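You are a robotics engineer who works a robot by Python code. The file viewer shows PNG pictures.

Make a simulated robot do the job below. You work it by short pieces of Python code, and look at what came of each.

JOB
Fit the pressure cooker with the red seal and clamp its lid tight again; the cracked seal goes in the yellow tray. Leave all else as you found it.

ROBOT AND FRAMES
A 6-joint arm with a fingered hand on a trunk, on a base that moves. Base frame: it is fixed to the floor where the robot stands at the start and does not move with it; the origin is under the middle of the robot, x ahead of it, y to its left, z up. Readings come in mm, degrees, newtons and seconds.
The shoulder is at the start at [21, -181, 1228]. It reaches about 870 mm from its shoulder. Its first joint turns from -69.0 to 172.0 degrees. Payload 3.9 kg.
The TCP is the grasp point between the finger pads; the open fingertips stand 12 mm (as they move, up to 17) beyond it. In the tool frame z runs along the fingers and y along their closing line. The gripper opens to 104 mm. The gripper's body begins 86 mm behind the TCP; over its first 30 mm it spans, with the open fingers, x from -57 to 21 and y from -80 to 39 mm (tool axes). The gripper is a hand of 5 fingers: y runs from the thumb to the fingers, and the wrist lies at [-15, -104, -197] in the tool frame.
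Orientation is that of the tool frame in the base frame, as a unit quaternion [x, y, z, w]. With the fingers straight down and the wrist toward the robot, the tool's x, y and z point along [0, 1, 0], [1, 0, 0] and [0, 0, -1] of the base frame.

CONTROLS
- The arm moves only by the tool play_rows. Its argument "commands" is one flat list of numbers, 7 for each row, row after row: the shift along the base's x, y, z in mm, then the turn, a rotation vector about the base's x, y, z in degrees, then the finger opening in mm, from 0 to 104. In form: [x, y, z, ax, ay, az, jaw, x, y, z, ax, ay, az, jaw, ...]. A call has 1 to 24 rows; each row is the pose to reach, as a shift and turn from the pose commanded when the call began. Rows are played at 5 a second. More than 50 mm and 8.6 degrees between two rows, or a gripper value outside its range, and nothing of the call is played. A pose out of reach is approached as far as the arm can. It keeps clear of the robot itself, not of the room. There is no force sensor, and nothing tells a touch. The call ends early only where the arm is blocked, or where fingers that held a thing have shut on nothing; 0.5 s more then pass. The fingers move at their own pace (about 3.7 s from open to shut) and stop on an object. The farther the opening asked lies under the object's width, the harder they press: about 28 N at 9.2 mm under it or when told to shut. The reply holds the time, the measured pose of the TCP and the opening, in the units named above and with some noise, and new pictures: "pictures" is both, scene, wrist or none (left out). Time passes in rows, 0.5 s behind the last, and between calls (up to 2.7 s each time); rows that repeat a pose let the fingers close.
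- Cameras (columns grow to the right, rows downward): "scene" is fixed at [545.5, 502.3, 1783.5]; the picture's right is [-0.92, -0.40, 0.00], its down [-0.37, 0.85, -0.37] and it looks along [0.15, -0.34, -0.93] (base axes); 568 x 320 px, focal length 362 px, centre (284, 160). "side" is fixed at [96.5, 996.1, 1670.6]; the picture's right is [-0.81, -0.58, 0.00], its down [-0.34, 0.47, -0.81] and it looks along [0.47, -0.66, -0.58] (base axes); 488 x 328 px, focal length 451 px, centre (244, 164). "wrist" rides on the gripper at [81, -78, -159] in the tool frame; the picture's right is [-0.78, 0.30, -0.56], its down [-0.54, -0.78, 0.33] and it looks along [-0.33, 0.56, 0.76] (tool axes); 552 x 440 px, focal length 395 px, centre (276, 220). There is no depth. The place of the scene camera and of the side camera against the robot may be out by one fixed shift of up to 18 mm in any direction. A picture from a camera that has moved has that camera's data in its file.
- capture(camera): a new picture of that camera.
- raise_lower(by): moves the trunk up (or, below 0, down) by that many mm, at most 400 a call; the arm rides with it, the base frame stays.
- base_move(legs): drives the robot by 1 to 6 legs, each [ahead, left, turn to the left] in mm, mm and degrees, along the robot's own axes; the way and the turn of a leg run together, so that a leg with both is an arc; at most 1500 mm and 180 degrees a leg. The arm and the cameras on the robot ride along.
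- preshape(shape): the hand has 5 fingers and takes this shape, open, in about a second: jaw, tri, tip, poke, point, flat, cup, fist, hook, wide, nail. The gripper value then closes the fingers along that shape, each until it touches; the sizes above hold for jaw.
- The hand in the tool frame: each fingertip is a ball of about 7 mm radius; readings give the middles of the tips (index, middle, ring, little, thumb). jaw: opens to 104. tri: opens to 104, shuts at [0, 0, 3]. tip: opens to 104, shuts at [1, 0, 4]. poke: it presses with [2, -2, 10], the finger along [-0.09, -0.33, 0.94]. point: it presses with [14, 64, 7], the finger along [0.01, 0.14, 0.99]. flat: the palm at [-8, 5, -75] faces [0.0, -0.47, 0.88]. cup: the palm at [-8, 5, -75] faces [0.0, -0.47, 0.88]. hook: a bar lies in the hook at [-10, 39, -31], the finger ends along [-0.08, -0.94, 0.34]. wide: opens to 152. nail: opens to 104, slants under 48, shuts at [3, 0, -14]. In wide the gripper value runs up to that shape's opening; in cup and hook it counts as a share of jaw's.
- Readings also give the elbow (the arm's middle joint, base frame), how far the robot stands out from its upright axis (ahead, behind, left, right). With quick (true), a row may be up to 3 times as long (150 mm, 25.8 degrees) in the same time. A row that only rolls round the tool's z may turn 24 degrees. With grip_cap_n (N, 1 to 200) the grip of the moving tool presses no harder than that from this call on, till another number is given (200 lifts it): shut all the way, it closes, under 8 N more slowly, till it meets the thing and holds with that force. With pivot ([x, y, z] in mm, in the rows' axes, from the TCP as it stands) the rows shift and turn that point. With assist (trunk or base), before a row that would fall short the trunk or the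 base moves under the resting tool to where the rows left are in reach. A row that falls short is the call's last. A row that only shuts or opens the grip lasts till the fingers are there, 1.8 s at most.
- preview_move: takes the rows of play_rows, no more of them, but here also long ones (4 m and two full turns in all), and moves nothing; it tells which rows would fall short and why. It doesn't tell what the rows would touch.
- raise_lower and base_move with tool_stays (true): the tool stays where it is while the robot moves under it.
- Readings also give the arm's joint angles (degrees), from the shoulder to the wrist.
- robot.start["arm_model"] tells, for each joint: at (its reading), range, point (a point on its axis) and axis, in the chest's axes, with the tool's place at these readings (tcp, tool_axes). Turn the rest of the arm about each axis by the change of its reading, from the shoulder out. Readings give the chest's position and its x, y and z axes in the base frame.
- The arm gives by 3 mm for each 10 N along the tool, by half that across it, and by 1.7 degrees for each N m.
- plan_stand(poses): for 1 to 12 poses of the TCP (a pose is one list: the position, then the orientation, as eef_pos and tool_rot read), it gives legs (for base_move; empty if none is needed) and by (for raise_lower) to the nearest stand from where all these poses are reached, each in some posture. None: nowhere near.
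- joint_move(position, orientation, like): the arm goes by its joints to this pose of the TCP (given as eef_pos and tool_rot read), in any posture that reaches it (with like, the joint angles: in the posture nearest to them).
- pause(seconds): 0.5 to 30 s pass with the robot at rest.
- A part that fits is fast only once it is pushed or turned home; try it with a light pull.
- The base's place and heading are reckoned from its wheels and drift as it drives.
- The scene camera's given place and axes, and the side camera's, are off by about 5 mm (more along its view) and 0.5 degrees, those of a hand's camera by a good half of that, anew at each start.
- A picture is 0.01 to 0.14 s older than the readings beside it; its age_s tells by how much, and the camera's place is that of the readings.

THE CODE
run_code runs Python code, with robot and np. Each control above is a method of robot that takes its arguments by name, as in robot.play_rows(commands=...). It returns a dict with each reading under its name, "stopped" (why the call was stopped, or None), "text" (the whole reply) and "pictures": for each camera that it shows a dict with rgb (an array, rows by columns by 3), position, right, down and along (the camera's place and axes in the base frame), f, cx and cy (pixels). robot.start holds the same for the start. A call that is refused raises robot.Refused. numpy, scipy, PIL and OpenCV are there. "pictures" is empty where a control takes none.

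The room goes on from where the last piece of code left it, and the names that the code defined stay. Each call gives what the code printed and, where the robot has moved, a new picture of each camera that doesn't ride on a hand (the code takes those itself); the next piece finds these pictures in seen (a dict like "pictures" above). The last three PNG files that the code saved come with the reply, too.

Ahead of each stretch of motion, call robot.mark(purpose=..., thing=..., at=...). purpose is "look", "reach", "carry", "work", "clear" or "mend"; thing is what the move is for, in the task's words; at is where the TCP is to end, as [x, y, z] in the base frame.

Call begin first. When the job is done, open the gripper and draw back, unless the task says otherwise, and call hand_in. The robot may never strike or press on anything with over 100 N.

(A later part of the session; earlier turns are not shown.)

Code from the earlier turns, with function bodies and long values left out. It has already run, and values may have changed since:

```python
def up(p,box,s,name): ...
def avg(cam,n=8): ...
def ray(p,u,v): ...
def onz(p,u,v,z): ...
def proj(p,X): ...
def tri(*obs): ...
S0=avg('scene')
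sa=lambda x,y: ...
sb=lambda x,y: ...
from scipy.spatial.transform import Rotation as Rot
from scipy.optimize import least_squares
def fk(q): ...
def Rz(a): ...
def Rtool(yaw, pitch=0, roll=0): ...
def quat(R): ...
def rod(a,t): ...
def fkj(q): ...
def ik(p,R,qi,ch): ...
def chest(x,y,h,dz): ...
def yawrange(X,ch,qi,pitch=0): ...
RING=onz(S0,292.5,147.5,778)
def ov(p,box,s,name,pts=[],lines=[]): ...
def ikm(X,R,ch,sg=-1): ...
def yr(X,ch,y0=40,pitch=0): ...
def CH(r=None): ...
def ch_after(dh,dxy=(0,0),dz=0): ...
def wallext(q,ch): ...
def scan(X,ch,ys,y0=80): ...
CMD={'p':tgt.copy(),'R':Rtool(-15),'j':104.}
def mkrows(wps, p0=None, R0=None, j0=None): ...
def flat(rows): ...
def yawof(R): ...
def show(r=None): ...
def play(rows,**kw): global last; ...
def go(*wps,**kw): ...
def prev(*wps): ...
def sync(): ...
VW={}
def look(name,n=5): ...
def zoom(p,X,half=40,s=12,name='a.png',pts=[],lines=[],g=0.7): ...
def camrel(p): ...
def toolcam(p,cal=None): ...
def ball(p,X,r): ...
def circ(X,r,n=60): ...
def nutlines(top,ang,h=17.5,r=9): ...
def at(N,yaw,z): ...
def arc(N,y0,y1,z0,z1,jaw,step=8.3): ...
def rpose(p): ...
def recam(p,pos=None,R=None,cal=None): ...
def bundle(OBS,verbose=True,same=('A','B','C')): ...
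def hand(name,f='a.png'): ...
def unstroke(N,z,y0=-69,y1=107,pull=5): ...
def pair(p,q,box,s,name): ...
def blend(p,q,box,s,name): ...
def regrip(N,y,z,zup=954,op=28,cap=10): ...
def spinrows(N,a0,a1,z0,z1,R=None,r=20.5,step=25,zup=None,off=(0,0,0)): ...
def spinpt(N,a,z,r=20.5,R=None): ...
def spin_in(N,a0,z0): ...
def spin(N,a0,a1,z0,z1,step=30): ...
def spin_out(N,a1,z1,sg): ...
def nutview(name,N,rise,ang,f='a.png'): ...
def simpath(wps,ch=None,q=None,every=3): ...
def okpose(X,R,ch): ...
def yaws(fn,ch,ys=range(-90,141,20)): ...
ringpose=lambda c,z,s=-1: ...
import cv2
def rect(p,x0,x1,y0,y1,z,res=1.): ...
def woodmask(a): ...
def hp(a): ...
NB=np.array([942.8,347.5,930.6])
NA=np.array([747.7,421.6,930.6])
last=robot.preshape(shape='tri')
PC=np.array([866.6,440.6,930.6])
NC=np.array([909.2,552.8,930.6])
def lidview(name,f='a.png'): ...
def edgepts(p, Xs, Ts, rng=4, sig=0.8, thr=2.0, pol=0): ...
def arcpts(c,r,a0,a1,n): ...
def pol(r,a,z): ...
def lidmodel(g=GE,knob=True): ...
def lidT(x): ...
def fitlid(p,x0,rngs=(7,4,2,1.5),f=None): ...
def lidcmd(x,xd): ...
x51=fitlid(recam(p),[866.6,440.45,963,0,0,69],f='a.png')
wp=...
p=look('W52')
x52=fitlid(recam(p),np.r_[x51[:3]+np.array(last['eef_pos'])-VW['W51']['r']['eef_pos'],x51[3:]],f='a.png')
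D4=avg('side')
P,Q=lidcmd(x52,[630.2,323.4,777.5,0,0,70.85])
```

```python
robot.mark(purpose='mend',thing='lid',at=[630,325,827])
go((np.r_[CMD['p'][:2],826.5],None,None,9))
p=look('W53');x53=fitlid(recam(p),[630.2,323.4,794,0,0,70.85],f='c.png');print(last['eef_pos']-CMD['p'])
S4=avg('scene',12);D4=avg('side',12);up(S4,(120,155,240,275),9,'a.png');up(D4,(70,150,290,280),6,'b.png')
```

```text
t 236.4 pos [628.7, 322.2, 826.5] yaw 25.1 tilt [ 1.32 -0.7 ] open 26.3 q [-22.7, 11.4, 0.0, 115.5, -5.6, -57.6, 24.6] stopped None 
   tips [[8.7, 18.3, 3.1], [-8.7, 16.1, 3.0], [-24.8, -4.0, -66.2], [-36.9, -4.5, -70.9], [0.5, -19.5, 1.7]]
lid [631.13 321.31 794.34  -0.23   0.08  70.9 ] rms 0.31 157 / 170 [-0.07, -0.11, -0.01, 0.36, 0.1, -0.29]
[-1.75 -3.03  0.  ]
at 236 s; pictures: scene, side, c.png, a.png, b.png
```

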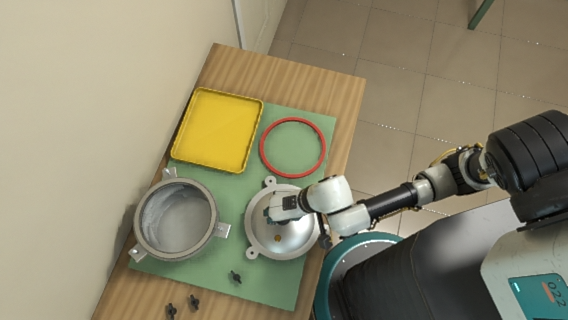

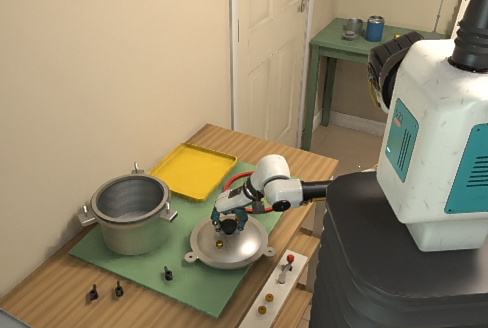

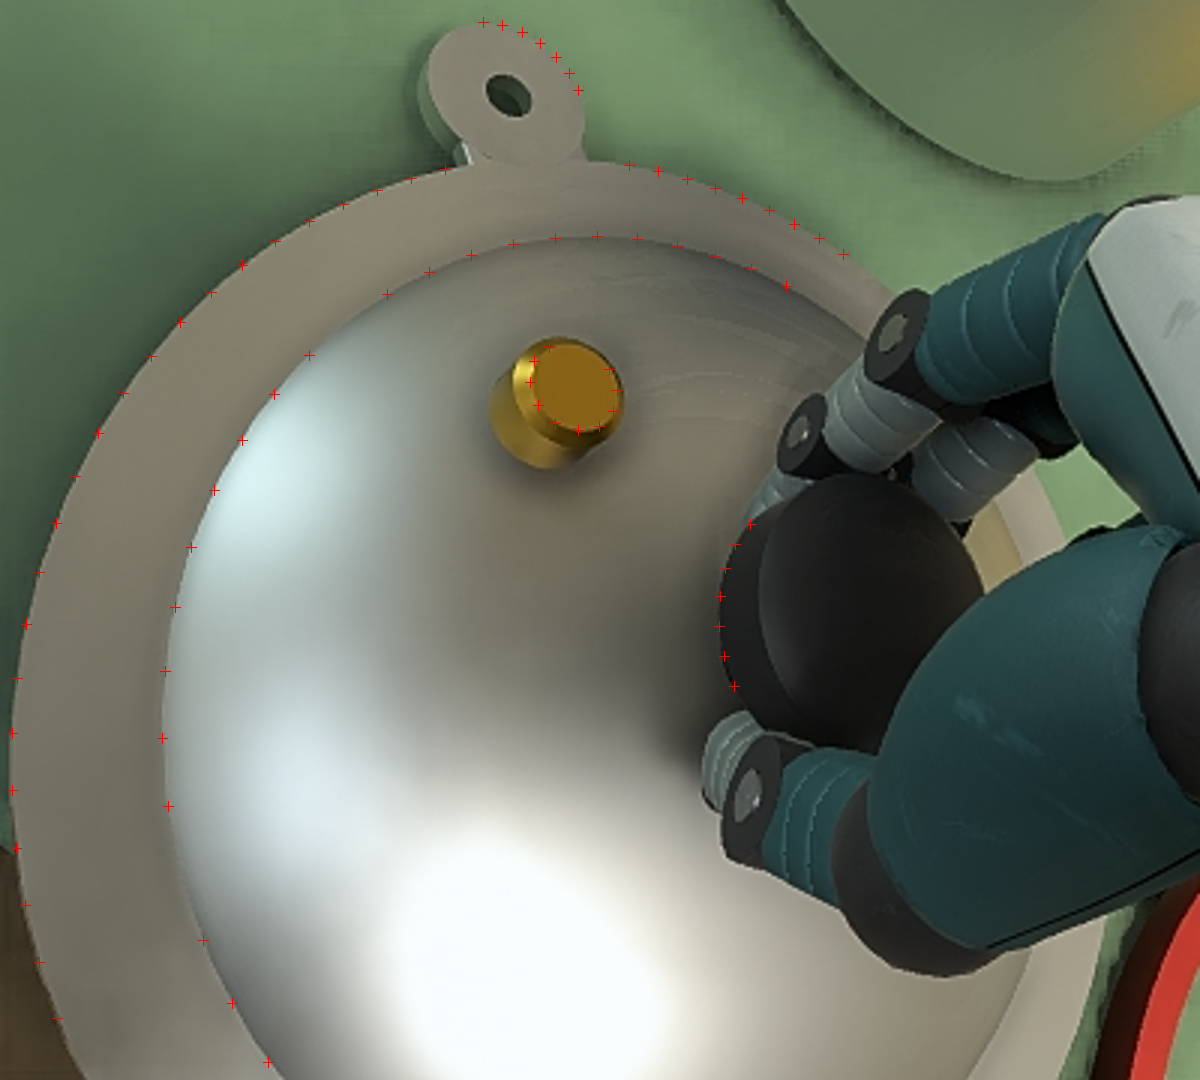

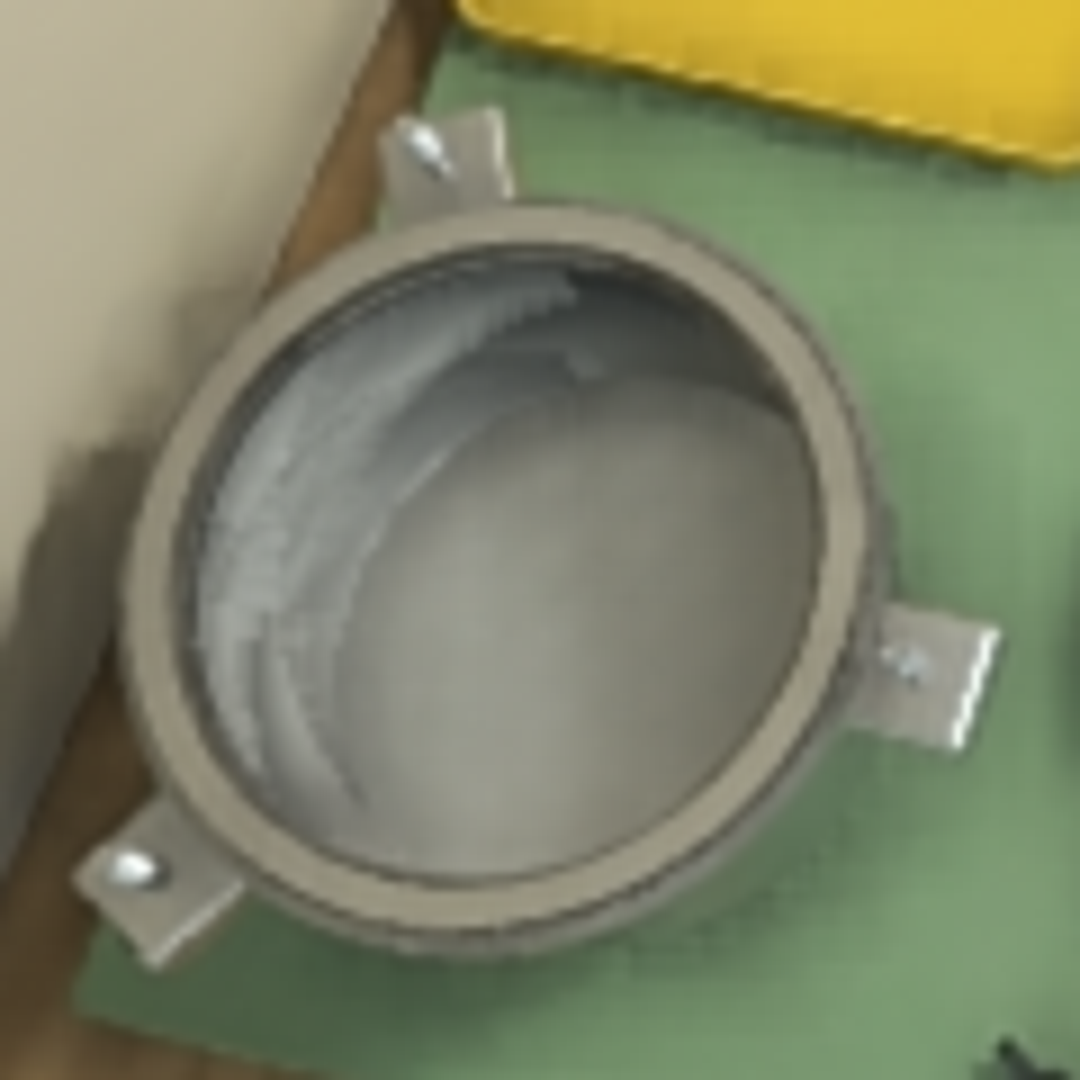

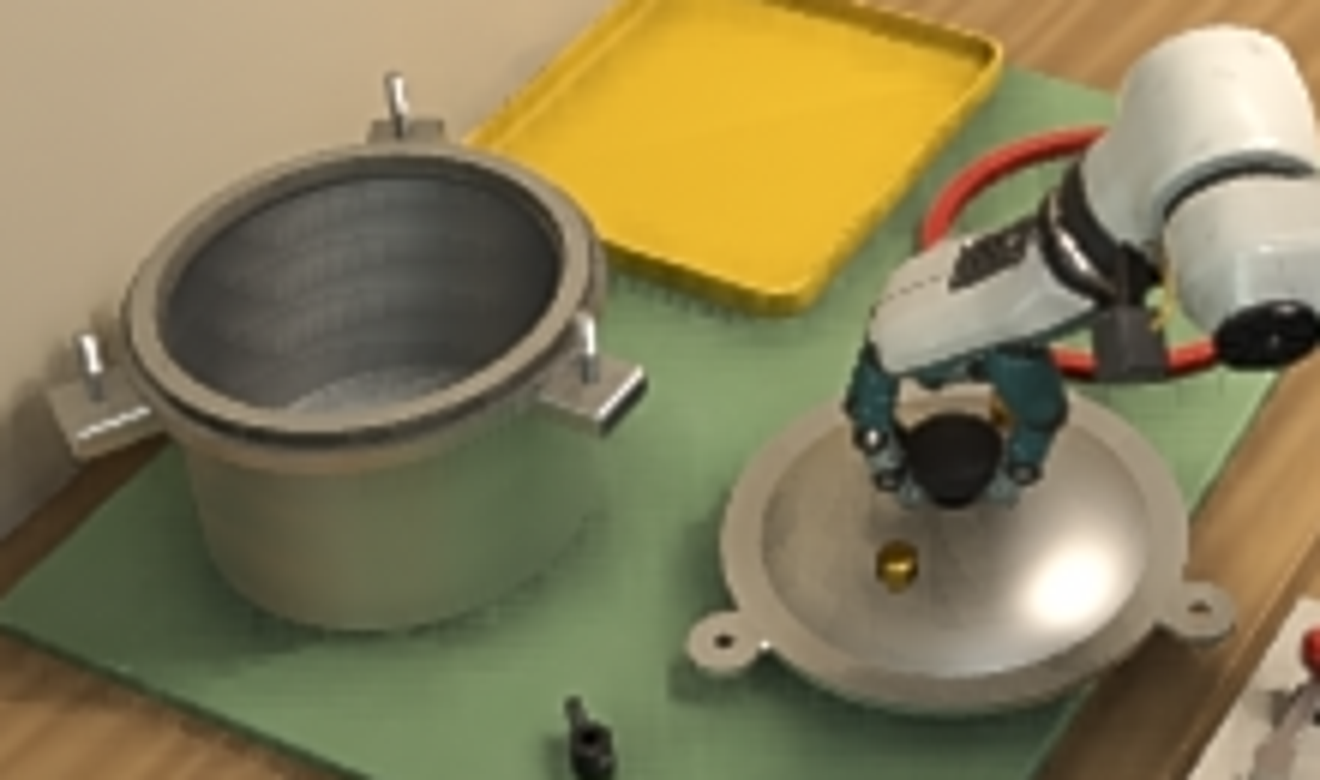

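```python
robot.mark(purpose='clear',thing='lid',at=[630,323,868])
go((CMD['p']+[-1,-1.5,0],None,58),(CMD['p']+[-1,-1.5,40],Rtool(25),None,14))
p=look('W54');x54=fitlid(recam(p),x53,f='c.png')
def ringfit(p,c0,r,rng=(4,2,1.5),a0=0,a1=355,n=72,pl=0,fixz=True):
    c=np.array(c0,float)
    for rg in rng:
        X,T=arcpts(c,r,a0,a1,n);e,nn,ok=edgepts(p,X,T,rg,sig=.5,pol=pl)
        s=least_squares(lambda y:((proj(p,arcpts([y[0],y[1],c[2]],y[2],a0,a1,n)[0])-e)*nn).sum(1)[ok],[c[0],c[1],r],loss='soft_l1',f_scale=.2);c[:2]=s.x[:2];r=s.x[2]
    return c,r
# tray corners (rim) from the scene camera, shifted into the present frame
SH=PC-np.array([873-3,424.5,930.6]);print(SH)
TC=np.array([onz(S0,u/2.5,v/2.5,790) for u,v in[(491,217),(661,253),(605,437),(424,393)]]);print(TC,TC.mean(0),np.linalg.norm(TC-np.roll(TC,1,0),axis=1))
print('tray in wrist',[onz(recam(VW['W29']),u/2,v/2,790) for u,v in[(338,455),(590,219)]])
TRAYw=TC.mean(0)+SH
G=PC+pol(93.5,245,0);GT=TRAYw+pol(93.5,200,0)
wp=[([640,325,930],30,30,35),([720,335,965],42,None,35),([G[0],G[1],950],65,None,30),([G[0],G[1],912],None,None),([G[0],G[1],990],None,None),([GT[0],GT[1],990],20,None),([GT[0],GT[1],785],None,None)]
prev(*wp);simpath(wp,every=3);
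```

```text
t 238.4 pos [630.3, 321.2, 865.3] yaw 25.0 tilt [-0.25  0.03] open 57.0 q [-22.5, 15.5, 0.0, 122.7, -1.2, -65.5, 26.4] stopped None 
   tips [[7.5, 36.2, 4.7], [-8.3, 37.0, 3.7], [-24.2, -7.6, -55.2], [-35.8, -7.8, -62.1], [-0.3, -36.9, 3.2]]
lid [628.86 319.42 794.34  -0.16   0.14  71.43] rms 0.28 139 / 170 [-0.04, -0.06, -0.02, 0.2, -0.36, -0.03]
[-3.4 16.1  0. ]
[[1064.9    16.49  790.  ]
 [ 841.78  -22.4   790.  ]
 [ 798.36  228.1   790.  ]
 [1019.7   264.11  790.  ]] [931.19 121.57 790.  ] [251.72 226.48 254.23 224.25]
tray in wrist [array([1010.45,  279.73,  790.  ]), array([1056.07,   40.36,  790.  ])]
would fall short: row 9, 10, 11, 12 (row 9: the arm can't take that pose from this posture; short by 56.0 mm and 10.0 degrees; another posture of the arm reaches the last pose; with assist the robot looks for a place from which the rows are in reach)
fingertips at the last pose, as now bent (base frame): [[871.0, 124.0, 780.0], [877.0, 109.0, 780.0], [842.0, 78.0, 839.0], [845.0, 67.0, 846.0], [805.0, 91.0, 782.0]]
[635. 324. 898.] 28 [-22.  20.   0. 127.   3. -70.  27.] 0 17 elbow [ 316.   66. 1036.]
[693. 332. 953.] 38 [-15.  41.   0. 126.  24. -70.  27.] 0 18 elbow [ 421.   23. 1087.]
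[774. 345. 958.] 54 [  1.  44.   0. 109.  45. -68.   1.] 0 35 elbow [ 482.   59. 1097.]
[827. 356. 912.] 65 [ 15.  36.   0.  86.  53. -69. -28.] 0 46 elbow [ 510.  126. 1087.]
[829. 320. 990.] 59 [ 10.  50.   0.  98.  59. -69. -12.] 0 46 elbow [ 522.   61. 1133.]
[834. 213. 990.] 39 [-13.  72.   0. 104.  66. -46.  13.] 33 40 elbow [ 517.  -25. 1231.]
[836. 177. 990.] 33 [-14.  73.   0. 105.  68. -46.  16.] 86 39 elbow [ 516.  -26. 1233.]
[838. 141. 990.] 26 [-16.  73.   0. 106.  69. -46.  19.] 138 38 elbow [ 515.  -28. 1236.]
[840. 106. 990.] 20 [-18.  74.   0. 108.  70. -46.  24.] 188 36 elbow [ 514.  -31. 1240.]
[840. 106. 956.] 20 [-22.  73.   0. 103.  71. -39.  20.] 152 41 elbow [ 507.  -35. 1237.]
[840. 106. 922.] 20 [-53.  94.   0.  95.  54.  -7.  55.] 86 13 elbow [ 547.  -18. 1324.]
[840. 106. 888.] 20 [-32.  71.   0.  88.  44. -25.  41.] 0 34 elbow [ 488.  -47. 1230.]
[840. 106. 785.] 20 [ -9.  48.   0.  69.  47. -31.   7.] 0 57 elbow [ 461.   21. 1111.]
at 238 s; pictures: scene, side, c.png
```

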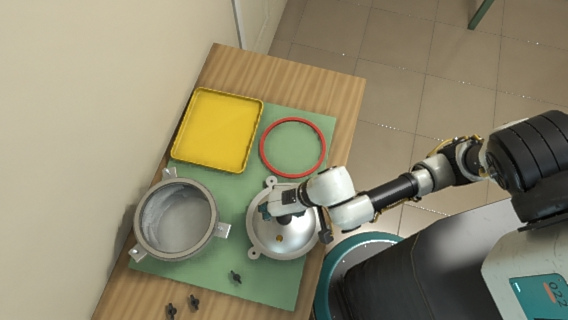

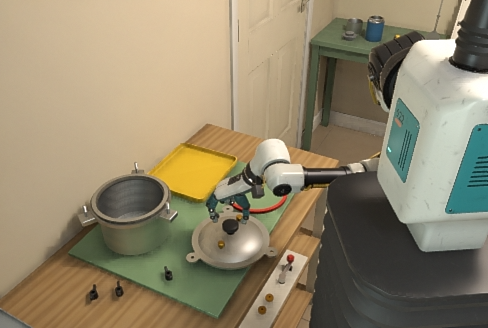

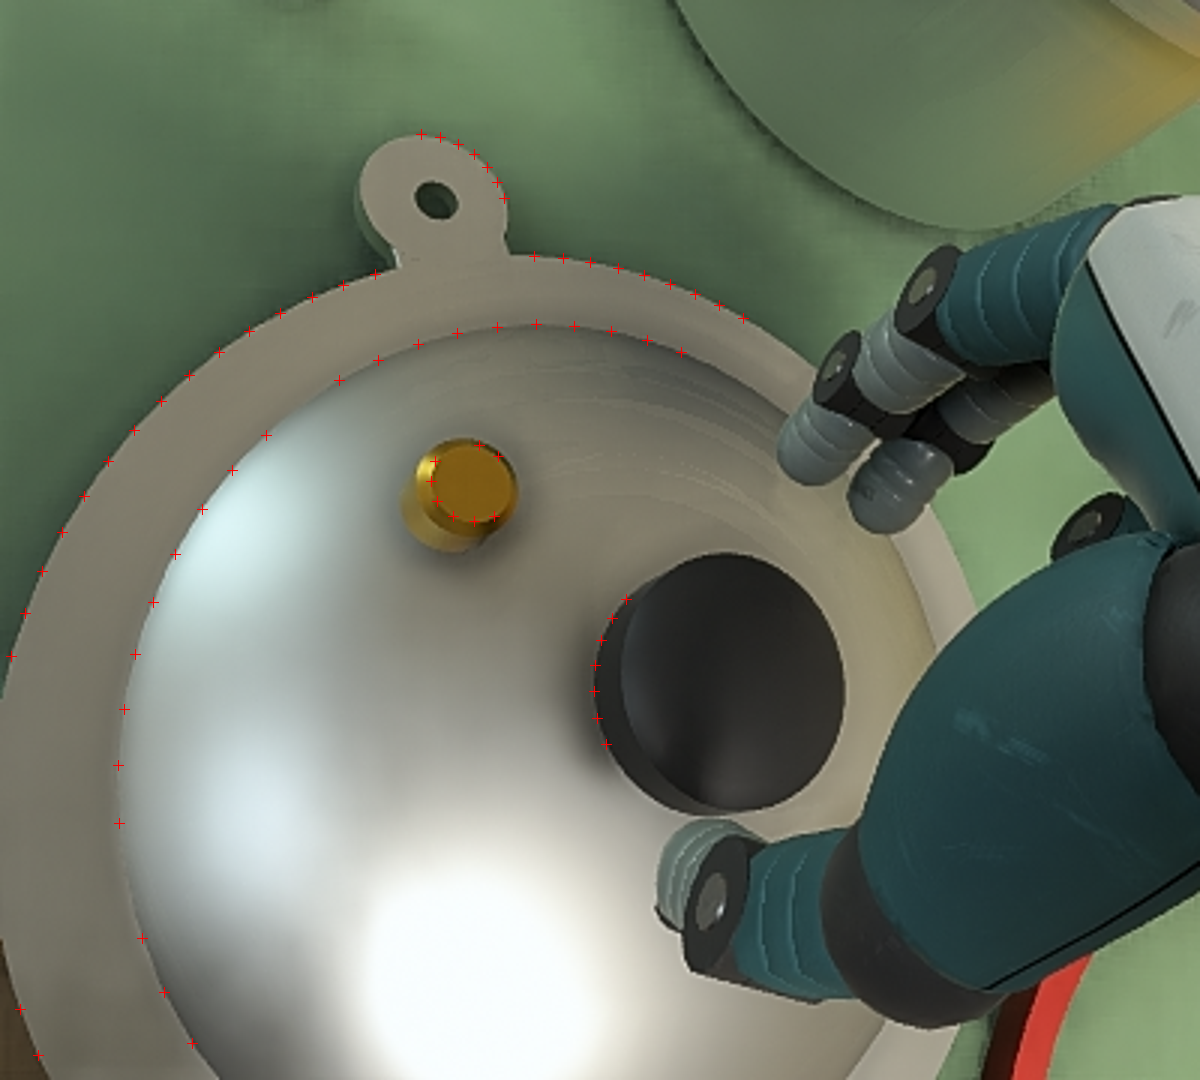

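```python
LIDX=x54.copy()
RINGw=np.r_[RING[:2]+[-5,18],0];TRAYw=np.array([925,140,0.]);PC0=np.r_[PC[:2],0]
def gp(c,y,z,s=-1): return np.r_[c[:2],z]+s*93.5*Rz(y)[:,0]
def check(wps,ch=None,q=None):
    ch=ch or CH();rows=mkrows(wps);q=ikm(rows[0][0],rows[0][1],ch)[0] if q is None else q;E=0;M=99;SV=999;q2=[]
    for P,Q,J in rows:
        q,e,m=ik(P,Q,q,ch);E=max(E,e);M=min(M,m);SV=min(SV,np.linalg.svd(fkj(q)[2],compute_uv=False)[-1]);q2.append(q[1])
    return 'err %d marg %d sv %d q2 %d..%d'%(E,M,SV,min(q2),max(q2))
def leg(a,ya,za,b,yb,zb,ch):
    sv=dict(CMD);CMD.update(p=gp(a,ya,za),R=Rtool(ya))
    try:r=check([(gp(a,ya,965),None,None),(gp(b,yb,965),yb,None),(gp(b,yb,zb),None,None)],ch)
    except TypeError:r='none'
    CMD.update(sv);return r
for dh in(0,-12,-22,-30):
    ch=ch_after(dh);print('dh',dh)
    for yp,yt in((65,20),(65,-20),(-50,-30)):print('  pot',yp,'tray',yt,leg(PC0,yp,912,TRAYw,yt,785,ch))
    for yr_,yp in((-50,-50),(-70,-50),(-20,65),(20,65),(65,65),(100,65)):print('  ring',yr_,'pot',yp,leg(RINGw,yr_,783,PC0,yp,912,ch))
```

```text
dh 0
  pot 65 tray 20 err 191 marg 24 sv 3 q2 38..84
  pot 65 tray -20 err 0 marg 37 sv 43 q2 31..56
  pot -50 tray -30 err 0 marg 16 sv 61 q2 -5..45
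  ring -50 pot -50 err 0 marg -2 sv 23 q2 -5..40
  ring -70 pot -50 err 0 marg -13 sv 43 q2 -5..28
  ring -20 pot 65 err 153 marg -7 sv 1 q2 34..139
  ring 20 pot 65 none
  ring 65 pot 65 err 346 marg -112 sv 0 q2 88..139
  ring 100 pot 65 err 114 marg -72 sv 0 q2 66..144
dh -12
  pot 65 tray 20 err 0 marg 30 sv 58 q2 18..53
  pot 65 tray -20 err 0 marg 30 sv 83 q2 18..26
  pot -50 tray -30 err 0 marg 6 sv 22 q2 -16..21
  ring -50 pot -50 err 7 marg 5 sv 8 q2 -16..10
  ring -70 pot -50 err 55 marg -2 sv 8 q2 -16..6
  ring -20 pot 65 err 0 marg 4 sv 7 q2 17..56
  ring 20 pot 65 err 214 marg -13 sv 1 q2 55..156
  ring 65 pot 65 err 140 marg -72 sv 2 q2 72..161
  ring 100 pot 65 err 0 marg 28 sv 25 q2 17..80
dh -22
  pot 65 tray 20 err 0 marg 28 sv 54 q2 5..31
  pot 65 tray -20 err 0 marg 28 sv 68 q2 5..11
  pot -50 tray -30 none
  ring -50 pot -50 err 236 marg -1 sv 8 q2 -24..-3
  ring -70 pot -50 err 160 marg -1 sv 8 q2 -24..-5
  ring -20 pot 65 err 0 marg 11 sv 52 q2 4..16
  ring 20 pot 65 err 121 marg -97 sv 1 q2 41..173
  ring 65 pot 65 err 23 marg -69 sv 5 q2 53..173
  ring 100 pot 65 err 0 marg 13 sv 13 q2 4..52
dh -30
  pot 65 tray 20 err 0 marg 19 sv 32 q2 -3..18
  pot 65 tray -20 err 0 marg 19 sv 47 q2 -3..1
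  pot -50 tray -30 none
  ring -50 pot -50 err 254 marg -9 sv 8 q2 -32..-10
  ring -70 pot -50 err 230 marg -8 sv 8 q2 -31..-12
  ring -20 pot 65 err 0 marg 17 sv 52 q2 -3..0
  ring 20 pot 65 err 0 marg 15 sv 19 q2 -3..64
  ring 65 pot 65 err 0 marg 19 sv 49 q2 -3..60
  ring 100 pot 65 none
at 238 s; pictures: none, as the robot has not moved
```

```python
G=gp(PC0,65,945)
robot.mark(purpose='reach',thing='cracked seal',at=gp(PC0,65,910).tolist())
go(([640,325,930],28,30,35),([720,335,965],40,None,35),(gp(PC0,65,950),65,None,30))
p=look('W55');q=recam(p);q['rgb']=255*(q['rgb']/255)**.8
zc=lambda z:np.r_[PC[:2],z]
ov(q,(0,60,440,400),3,'a.png',pts=[NA,NB,NC])
zoom(recam(p),gp(PC0,45,905),50,11,'b.png')
zoom(recam(p),gp(PC0,-70,905),50,11,'c.png')
```

```text
t 241.5 pos [828.5, 355.3, 949.0] yaw 65.3 tilt [-0.27 -0.17] open 29.0 q [15.7, 39.6, 0.0, 91.9, 54.2, -73.2, -23.1] stopped None 
   tips [[7.9, 22.1, 3.7], [-9.0, 22.4, 4.6], [-25.3, -7.0, -54.9], [-36.0, -8.7, -62.2], [0.3, -22.4, 3.5]]
box (129, 221, 229, 321) scale 11
box (181, 21, 281, 121) scale 11
at 241 s; pictures: scene, side, a.png, b.png, c.png
```

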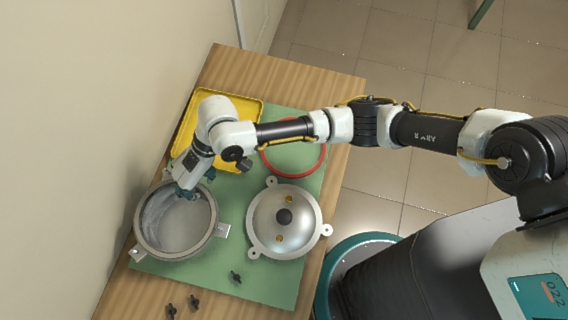

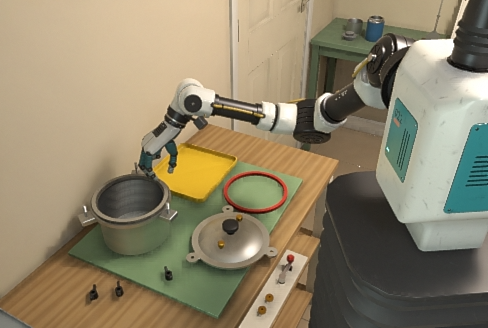

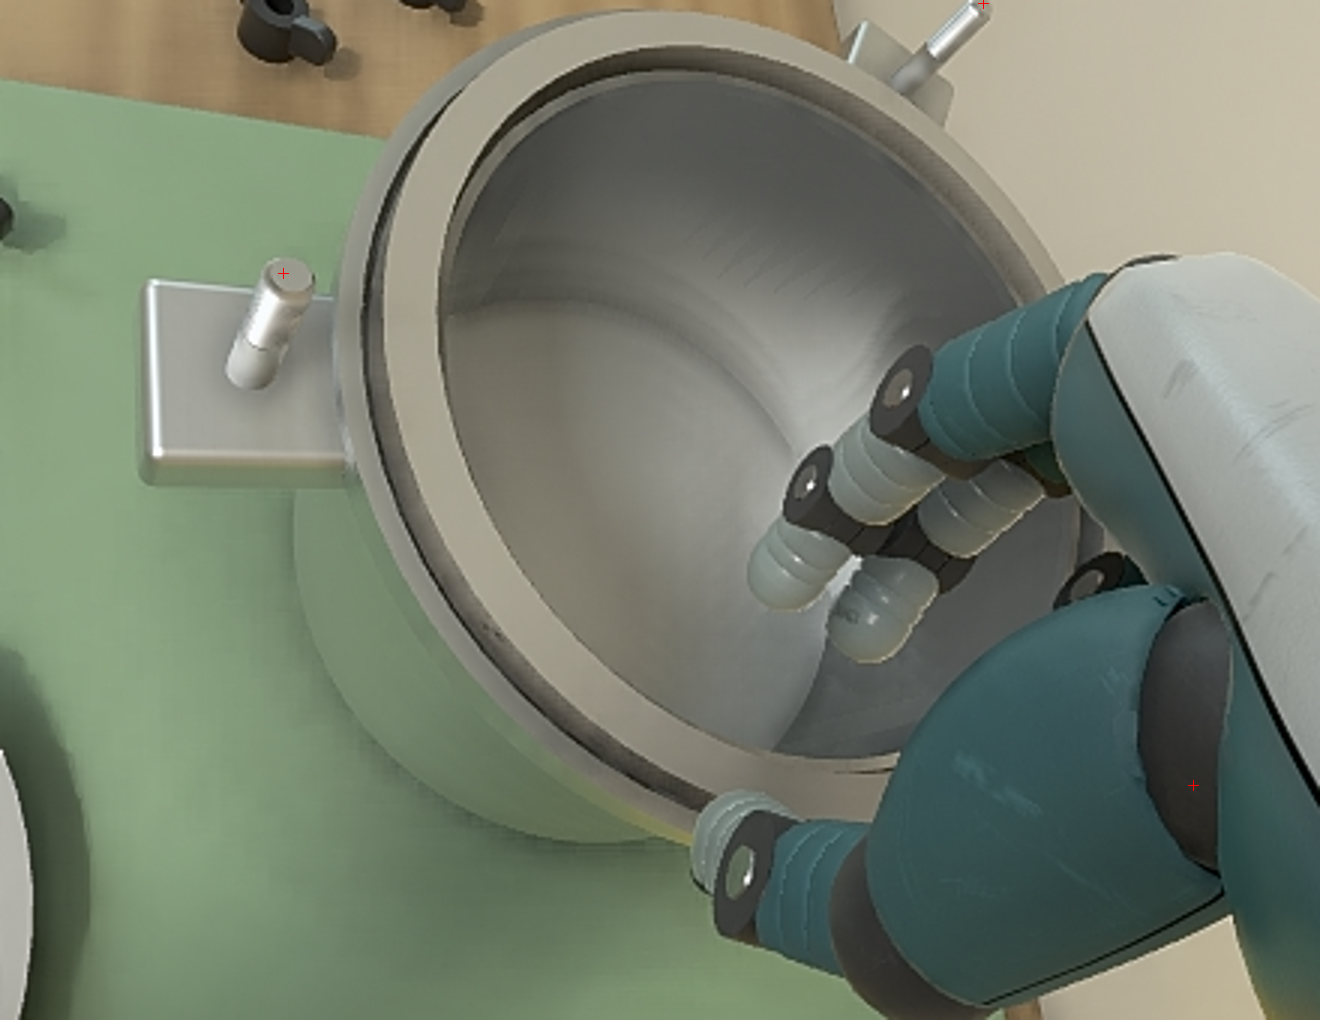

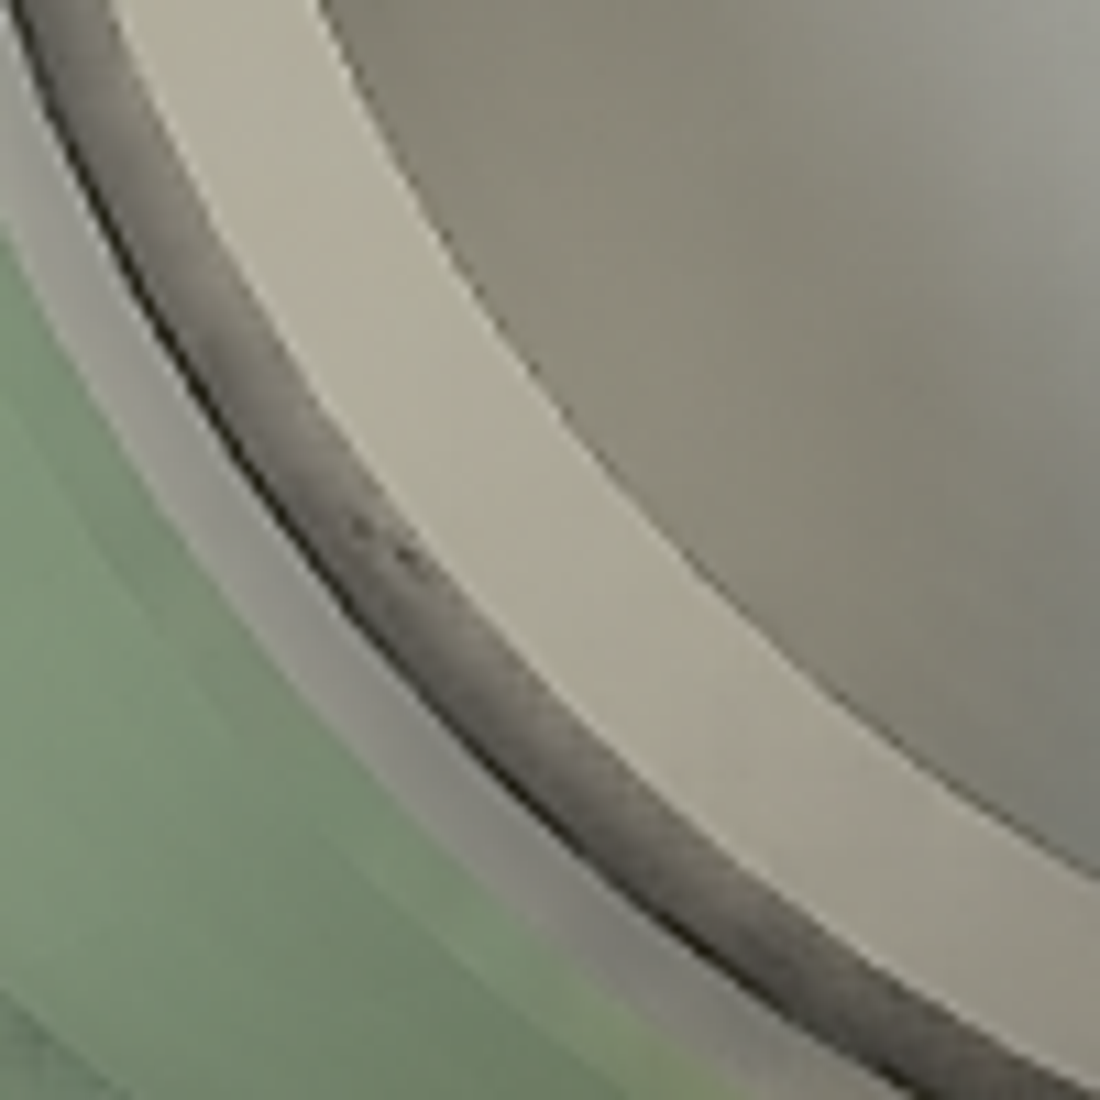

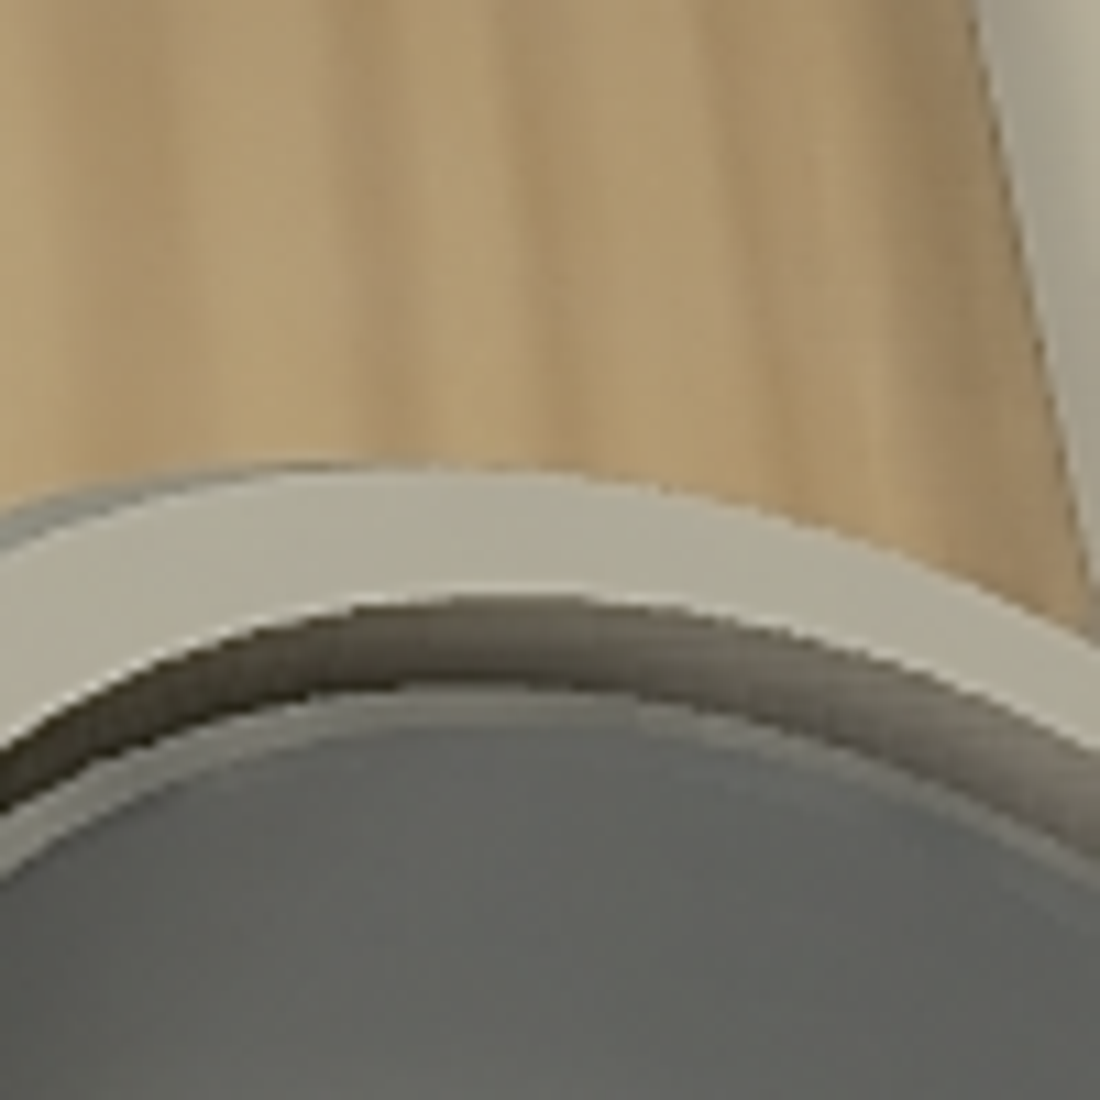

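```python
q=recam(VW['W55'])
a=onz(q,289/3,60+275/3,930.6);c=onz(q,981/3,60+6/3,930.6);print(a,c,np.linalg.norm(a-c))
d=(c-a)/np.linalg.norm(c-a);ctr=(a+c)/2+np.array([d[1],-d[0],0])*60;print(ctr)
def fitc(pts,z=None):
    if z is None:
        s=least_squares(lambda y:[np.linalg.norm(onz(q,u,v,y[0])[:2]-ctr[:2])-y[1] for u,v in pts],[905,95]);return s.x,np.abs(s.fun).max()
    s=least_squares(lambda y:[np.linalg.norm(onz(q,u,v,z)[:2]-y[:2])-y[2] for u,v in pts],[866,440,95]);return s.x,np.abs(s.fun).max()
A3=lambda L:[(u/3,60+v/3) for u,v in L];Bz=lambda L:[(129+u/11,221+v/11) for u,v in L];Cz=lambda L:[(181+u/11,21+v/11) for u,v in L]
ti=A3([(438,310),(850,758),(1000,270)])+Bz([(318,0),(560,410),(1098,876)])+Cz([(0,748),(520,593),(1098,752)])
to=A3([(383,310),(1040,250)])+Bz([(112,0),(420,550),(1098,1090)])+Cz([(0,555),(480,470),(1098,632)])
for n,L in(('top in',ti),('top out',to)):print(n,fitc(L),fitc(L,907))
rad=lambda L,z:[round(np.linalg.norm(onz(q,u,v,z)[:2]-ctr[:2]),1) for u,v in L]
for z in(902,900,898,896):
    print(z,'seal bottom out',rad(Bz([(15,0),(350,610),(920,1098)]),z),'bottom in',rad(Cz([(0,815),(520,685),(1098,860)]),z),'ledge',rad(Cz([(0,872),(520,730),(1098,920)]),z),'rim out',rad(Bz([(0,215),(300,670),(760,1098)])+Cz([(0,512),(300,463)]),z))
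```

```text
[748.48 421.53 930.6 ] [908.29 551.45 930.6 ] 205.95026506553782
[866.24 439.93 930.6 ]
top in (array([904.48,  87.48]), np.float64(7.1561172843587855)) (array([860.89, 440.82,  85.14]), np.float64(4.345266416482104))
top out (array([907.21,  98.47]), np.float64(1.7027240151298173)) (array([865.66, 440.6 ,  98.21]), np.float64(1.6125249383016182))
902 seal bottom out [np.float64(100.9), np.float64(101.1), np.float64(100.9)] bottom in [np.float64(87.0), np.float64(85.8), np.float64(85.0)] ledge [np.float64(84.3), np.float64(82.4), np.float64(79.6)] rim out [np.float64(105.5), np.float64(105.0), np.float64(105.2), np.float64(103.3), np.float64(102.8)]
900 seal bottom out [np.float64(100.1), np.float64(100.3), np.float64(100.3)] bottom in [np.float64(87.5), np.float64(87.2), np.float64(87.2)] ledge [np.float64(84.8), np.float64(83.8), np.float64(81.7)] rim out [np.float64(104.8), np.float64(104.2), np.float64(104.5), np.float64(104.3), np.float64(104.2)]
898 seal bottom out [np.float64(99.4), np.float64(99.5), np.float64(99.6)] bottom in [np.float64(88.1), np.float64(88.7), np.float64(89.4)] ledge [np.float64(85.3), np.float64(85.1), np.float64(83.9)] rim out [np.float64(104.1), np.float64(103.4), np.float64(103.9), np.float64(105.3), np.float64(105.7)]
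896 seal bottom out [np.float64(98.7), np.float64(98.7), np.float64(98.9)] bottom in [np.float64(88.7), np.float64(90.2), np.float64(91.7)] ledge [np.float64(85.8), np.float64(86.6), np.float64(86.1)] rim out [np.float64(103.3), np.float64(102.6), np.float64(103.2), np.float64(106.3), np.float64(107.1)]
at 241 s; pictures: none, as the robot has not moved
```

```python
PC0=np.array([866.3,440.4,0]);off=np.array([-0.8,1.0,0])
Q=Rtool(65,6)
go((gp(PC0,65,925)+off,Q,20,10),(gp(PC0,65,910.2)+off,None,None,4))
hand('W56','b.png');print(last['eef_pos']-CMD['p'])
R=Rot.from_quat(last['tool_rot']).as_matrix();tp=np.array(last['eef_pos'])+np.array(last['fingertips'])@R.T;print([(round(np.linalg.norm(x[:2]-PC0[:2]),1),round(x[2],1)) for x in tp[[0,1,4]]])
```

```text
t 243.2 pos [826.2, 355.5, 910.1] yaw 65.2 tilt [1.96 5.19] open 20.2 q [10.6, 39.5, 0.0, 89.2, 58.5, -61.7, -28.2] stopped None 
   tips [[8.6, 17.1, 3.9], [-9.2, 17.3, 4.2], [-25.3, -7.0, -54.9], [-37.3, -9.1, -61.9], [-0.5, -17.9, 3.6]]
box (207, 234, 327, 354) scale 8
[ 0.21 -1.16 -0.1 ]
[(np.float64(77.1), np.float64(907.9)), (np.float64(76.7), np.float64(907.5)), (np.float64(111.4), np.float64(904.8))]
at 243 s; pictures: scene, side, b.png
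```

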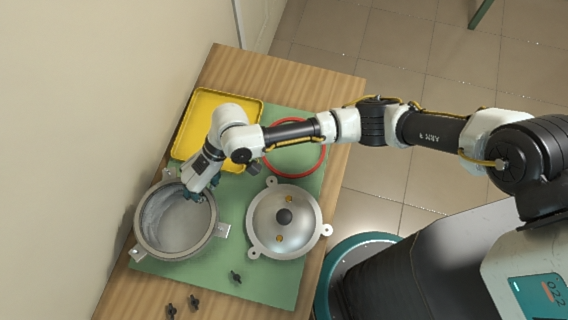

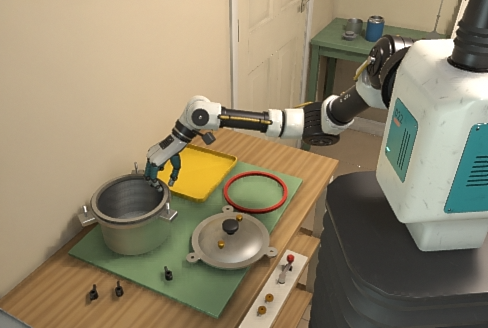

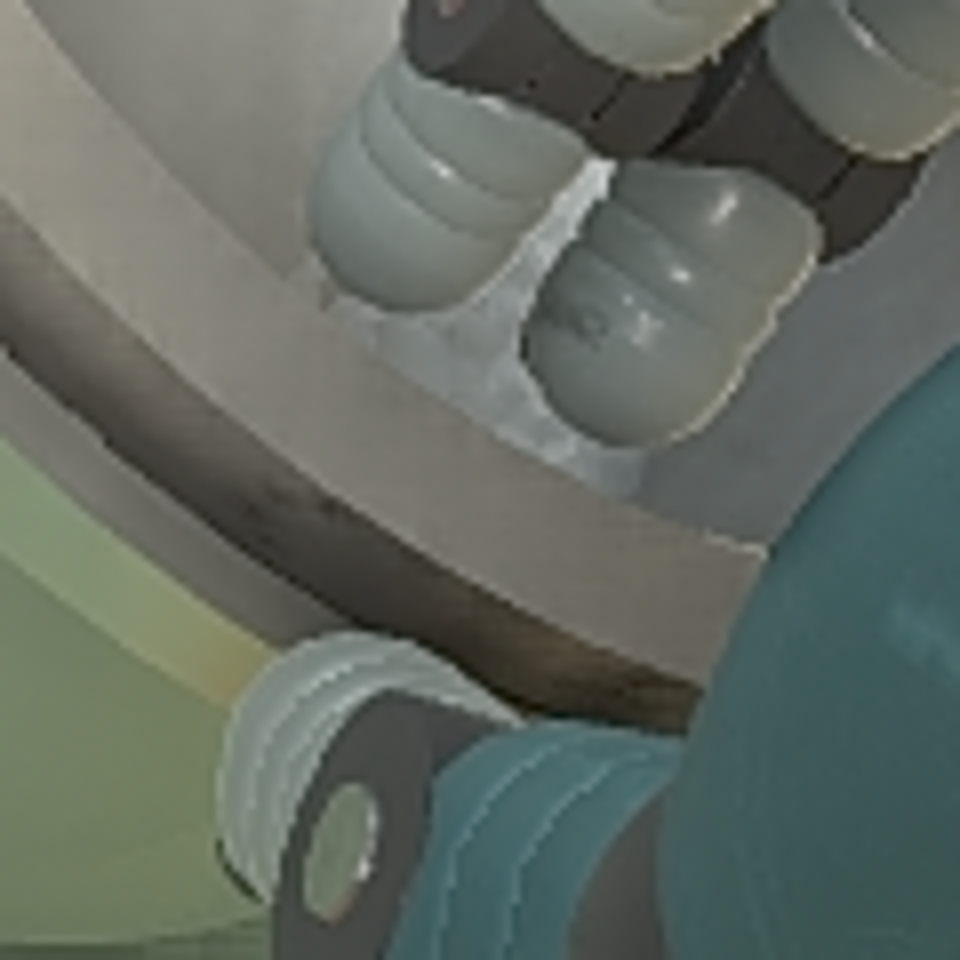

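```python
def ringT(x): return Rot.from_rotvec([x[3],x[4],0],degrees=True).as_matrix(),np.array(x[:3])
def handmask(p):
    m=np.zeros((440,552),np.uint8);poly=np.array([(228,330),(245,300),(238,255),(262,205),(290,170),(370,140),(420,138),(552,225),(552,440),(330,440),(270,410),(228,375)]);cv2.fillPoly(m,[poly],1);return m
def fitring(p,x0,rngs=(5,3,2,1.5),f=None,ri=88.,ro=98.5):
    X1,T1=arcpts([0,0,0],ri,0,357,120);X2,T2=arcpts([0,0,0],ro,0,357,120);x=np.array(x0,float);x0=x.copy();m=handmask(p);X=np.vstack([X1,X2])
    for rg in rngs:
        R,t=ringT(x);E=[edgepts(p,X1@R.T+t,T1@R.T+t,rg,pol=1),edgepts(p,X2@R.T+t,T2@R.T+t,rg,pol=-1)];e,n,ok=[np.concatenate(z) for z in zip(*E)]
        ok&=m[np.clip(e[:,1],0,439).astype(int),np.clip(e[:,0],0,551).astype(int)]==0
        def res(y):
            R,t=ringT(y);return np.r_[((proj(p,X@R.T+t)-e)*n).sum(1)[ok],(y-x0)*.01]
        s=least_squares(res,x,loss='soft_l1',f_scale=.3);x=s.x
    R,t=ringT(x);print('ring',x,'med',np.median(np.abs(s.fun)).round(2),ok.sum())
    if f:ov(p,(0,20,440,400),2.5,f,pts=(X@R.T+t)[ok][::3])
    return x
xr=fitring(recam(VW['W56']),[866.3,440.4,907,0,0])
go((None,None,0),grip_cap_n=20)
hand('W57','b.png')
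robot.mark(purpose='carry',thing='cracked seal',at=gp(TRAYw,-20,788).tolist())
go((CMD['p']+[0,0,12],None,None,4))
p=look('W58');up(p,(0,20,440,400),2.5,'a.png');D4=avg('side');up(D4,(70,130,185,260),8,'c.png')
```

```text
ring [866.94 443.05 905.92   0.57  -0.85] med 0.25 123
t 244.6 pos [825.0, 357.3, 909.6] yaw 65.2 tilt [1.88 5.33] open 5.6 q [10.5, 39.6, 0.0, 89.3, 58.7, -61.7, -28.2] stopped None 
   tips [[8.1, 9.1, 4.1], [-9.7, 10.4, 3.4], [-24.6, -7.4, -60.7], [-35.5, -8.2, -65.5], [-0.7, -10.0, 1.8]]
box (207, 234, 327, 354) scale 8
t 245.7 pos [824.8, 355.2, 920.0] yaw 65.2 tilt [1.96 5.19] open 5.3 q [10.6, 40.6, 0.0, 90.8, 58.8, -62.6, -26.6] stopped None 
   tips [[8.1, 9.1, 4.1], [-10.4, 8.8, 4.0], [-25.2, -4.7, -65.7], [-37.0, -5.1, -69.9], [0.4, -8.8, 2.2]]
at 246 s; pictures: scene, side, b.png, a.png, c.png
```

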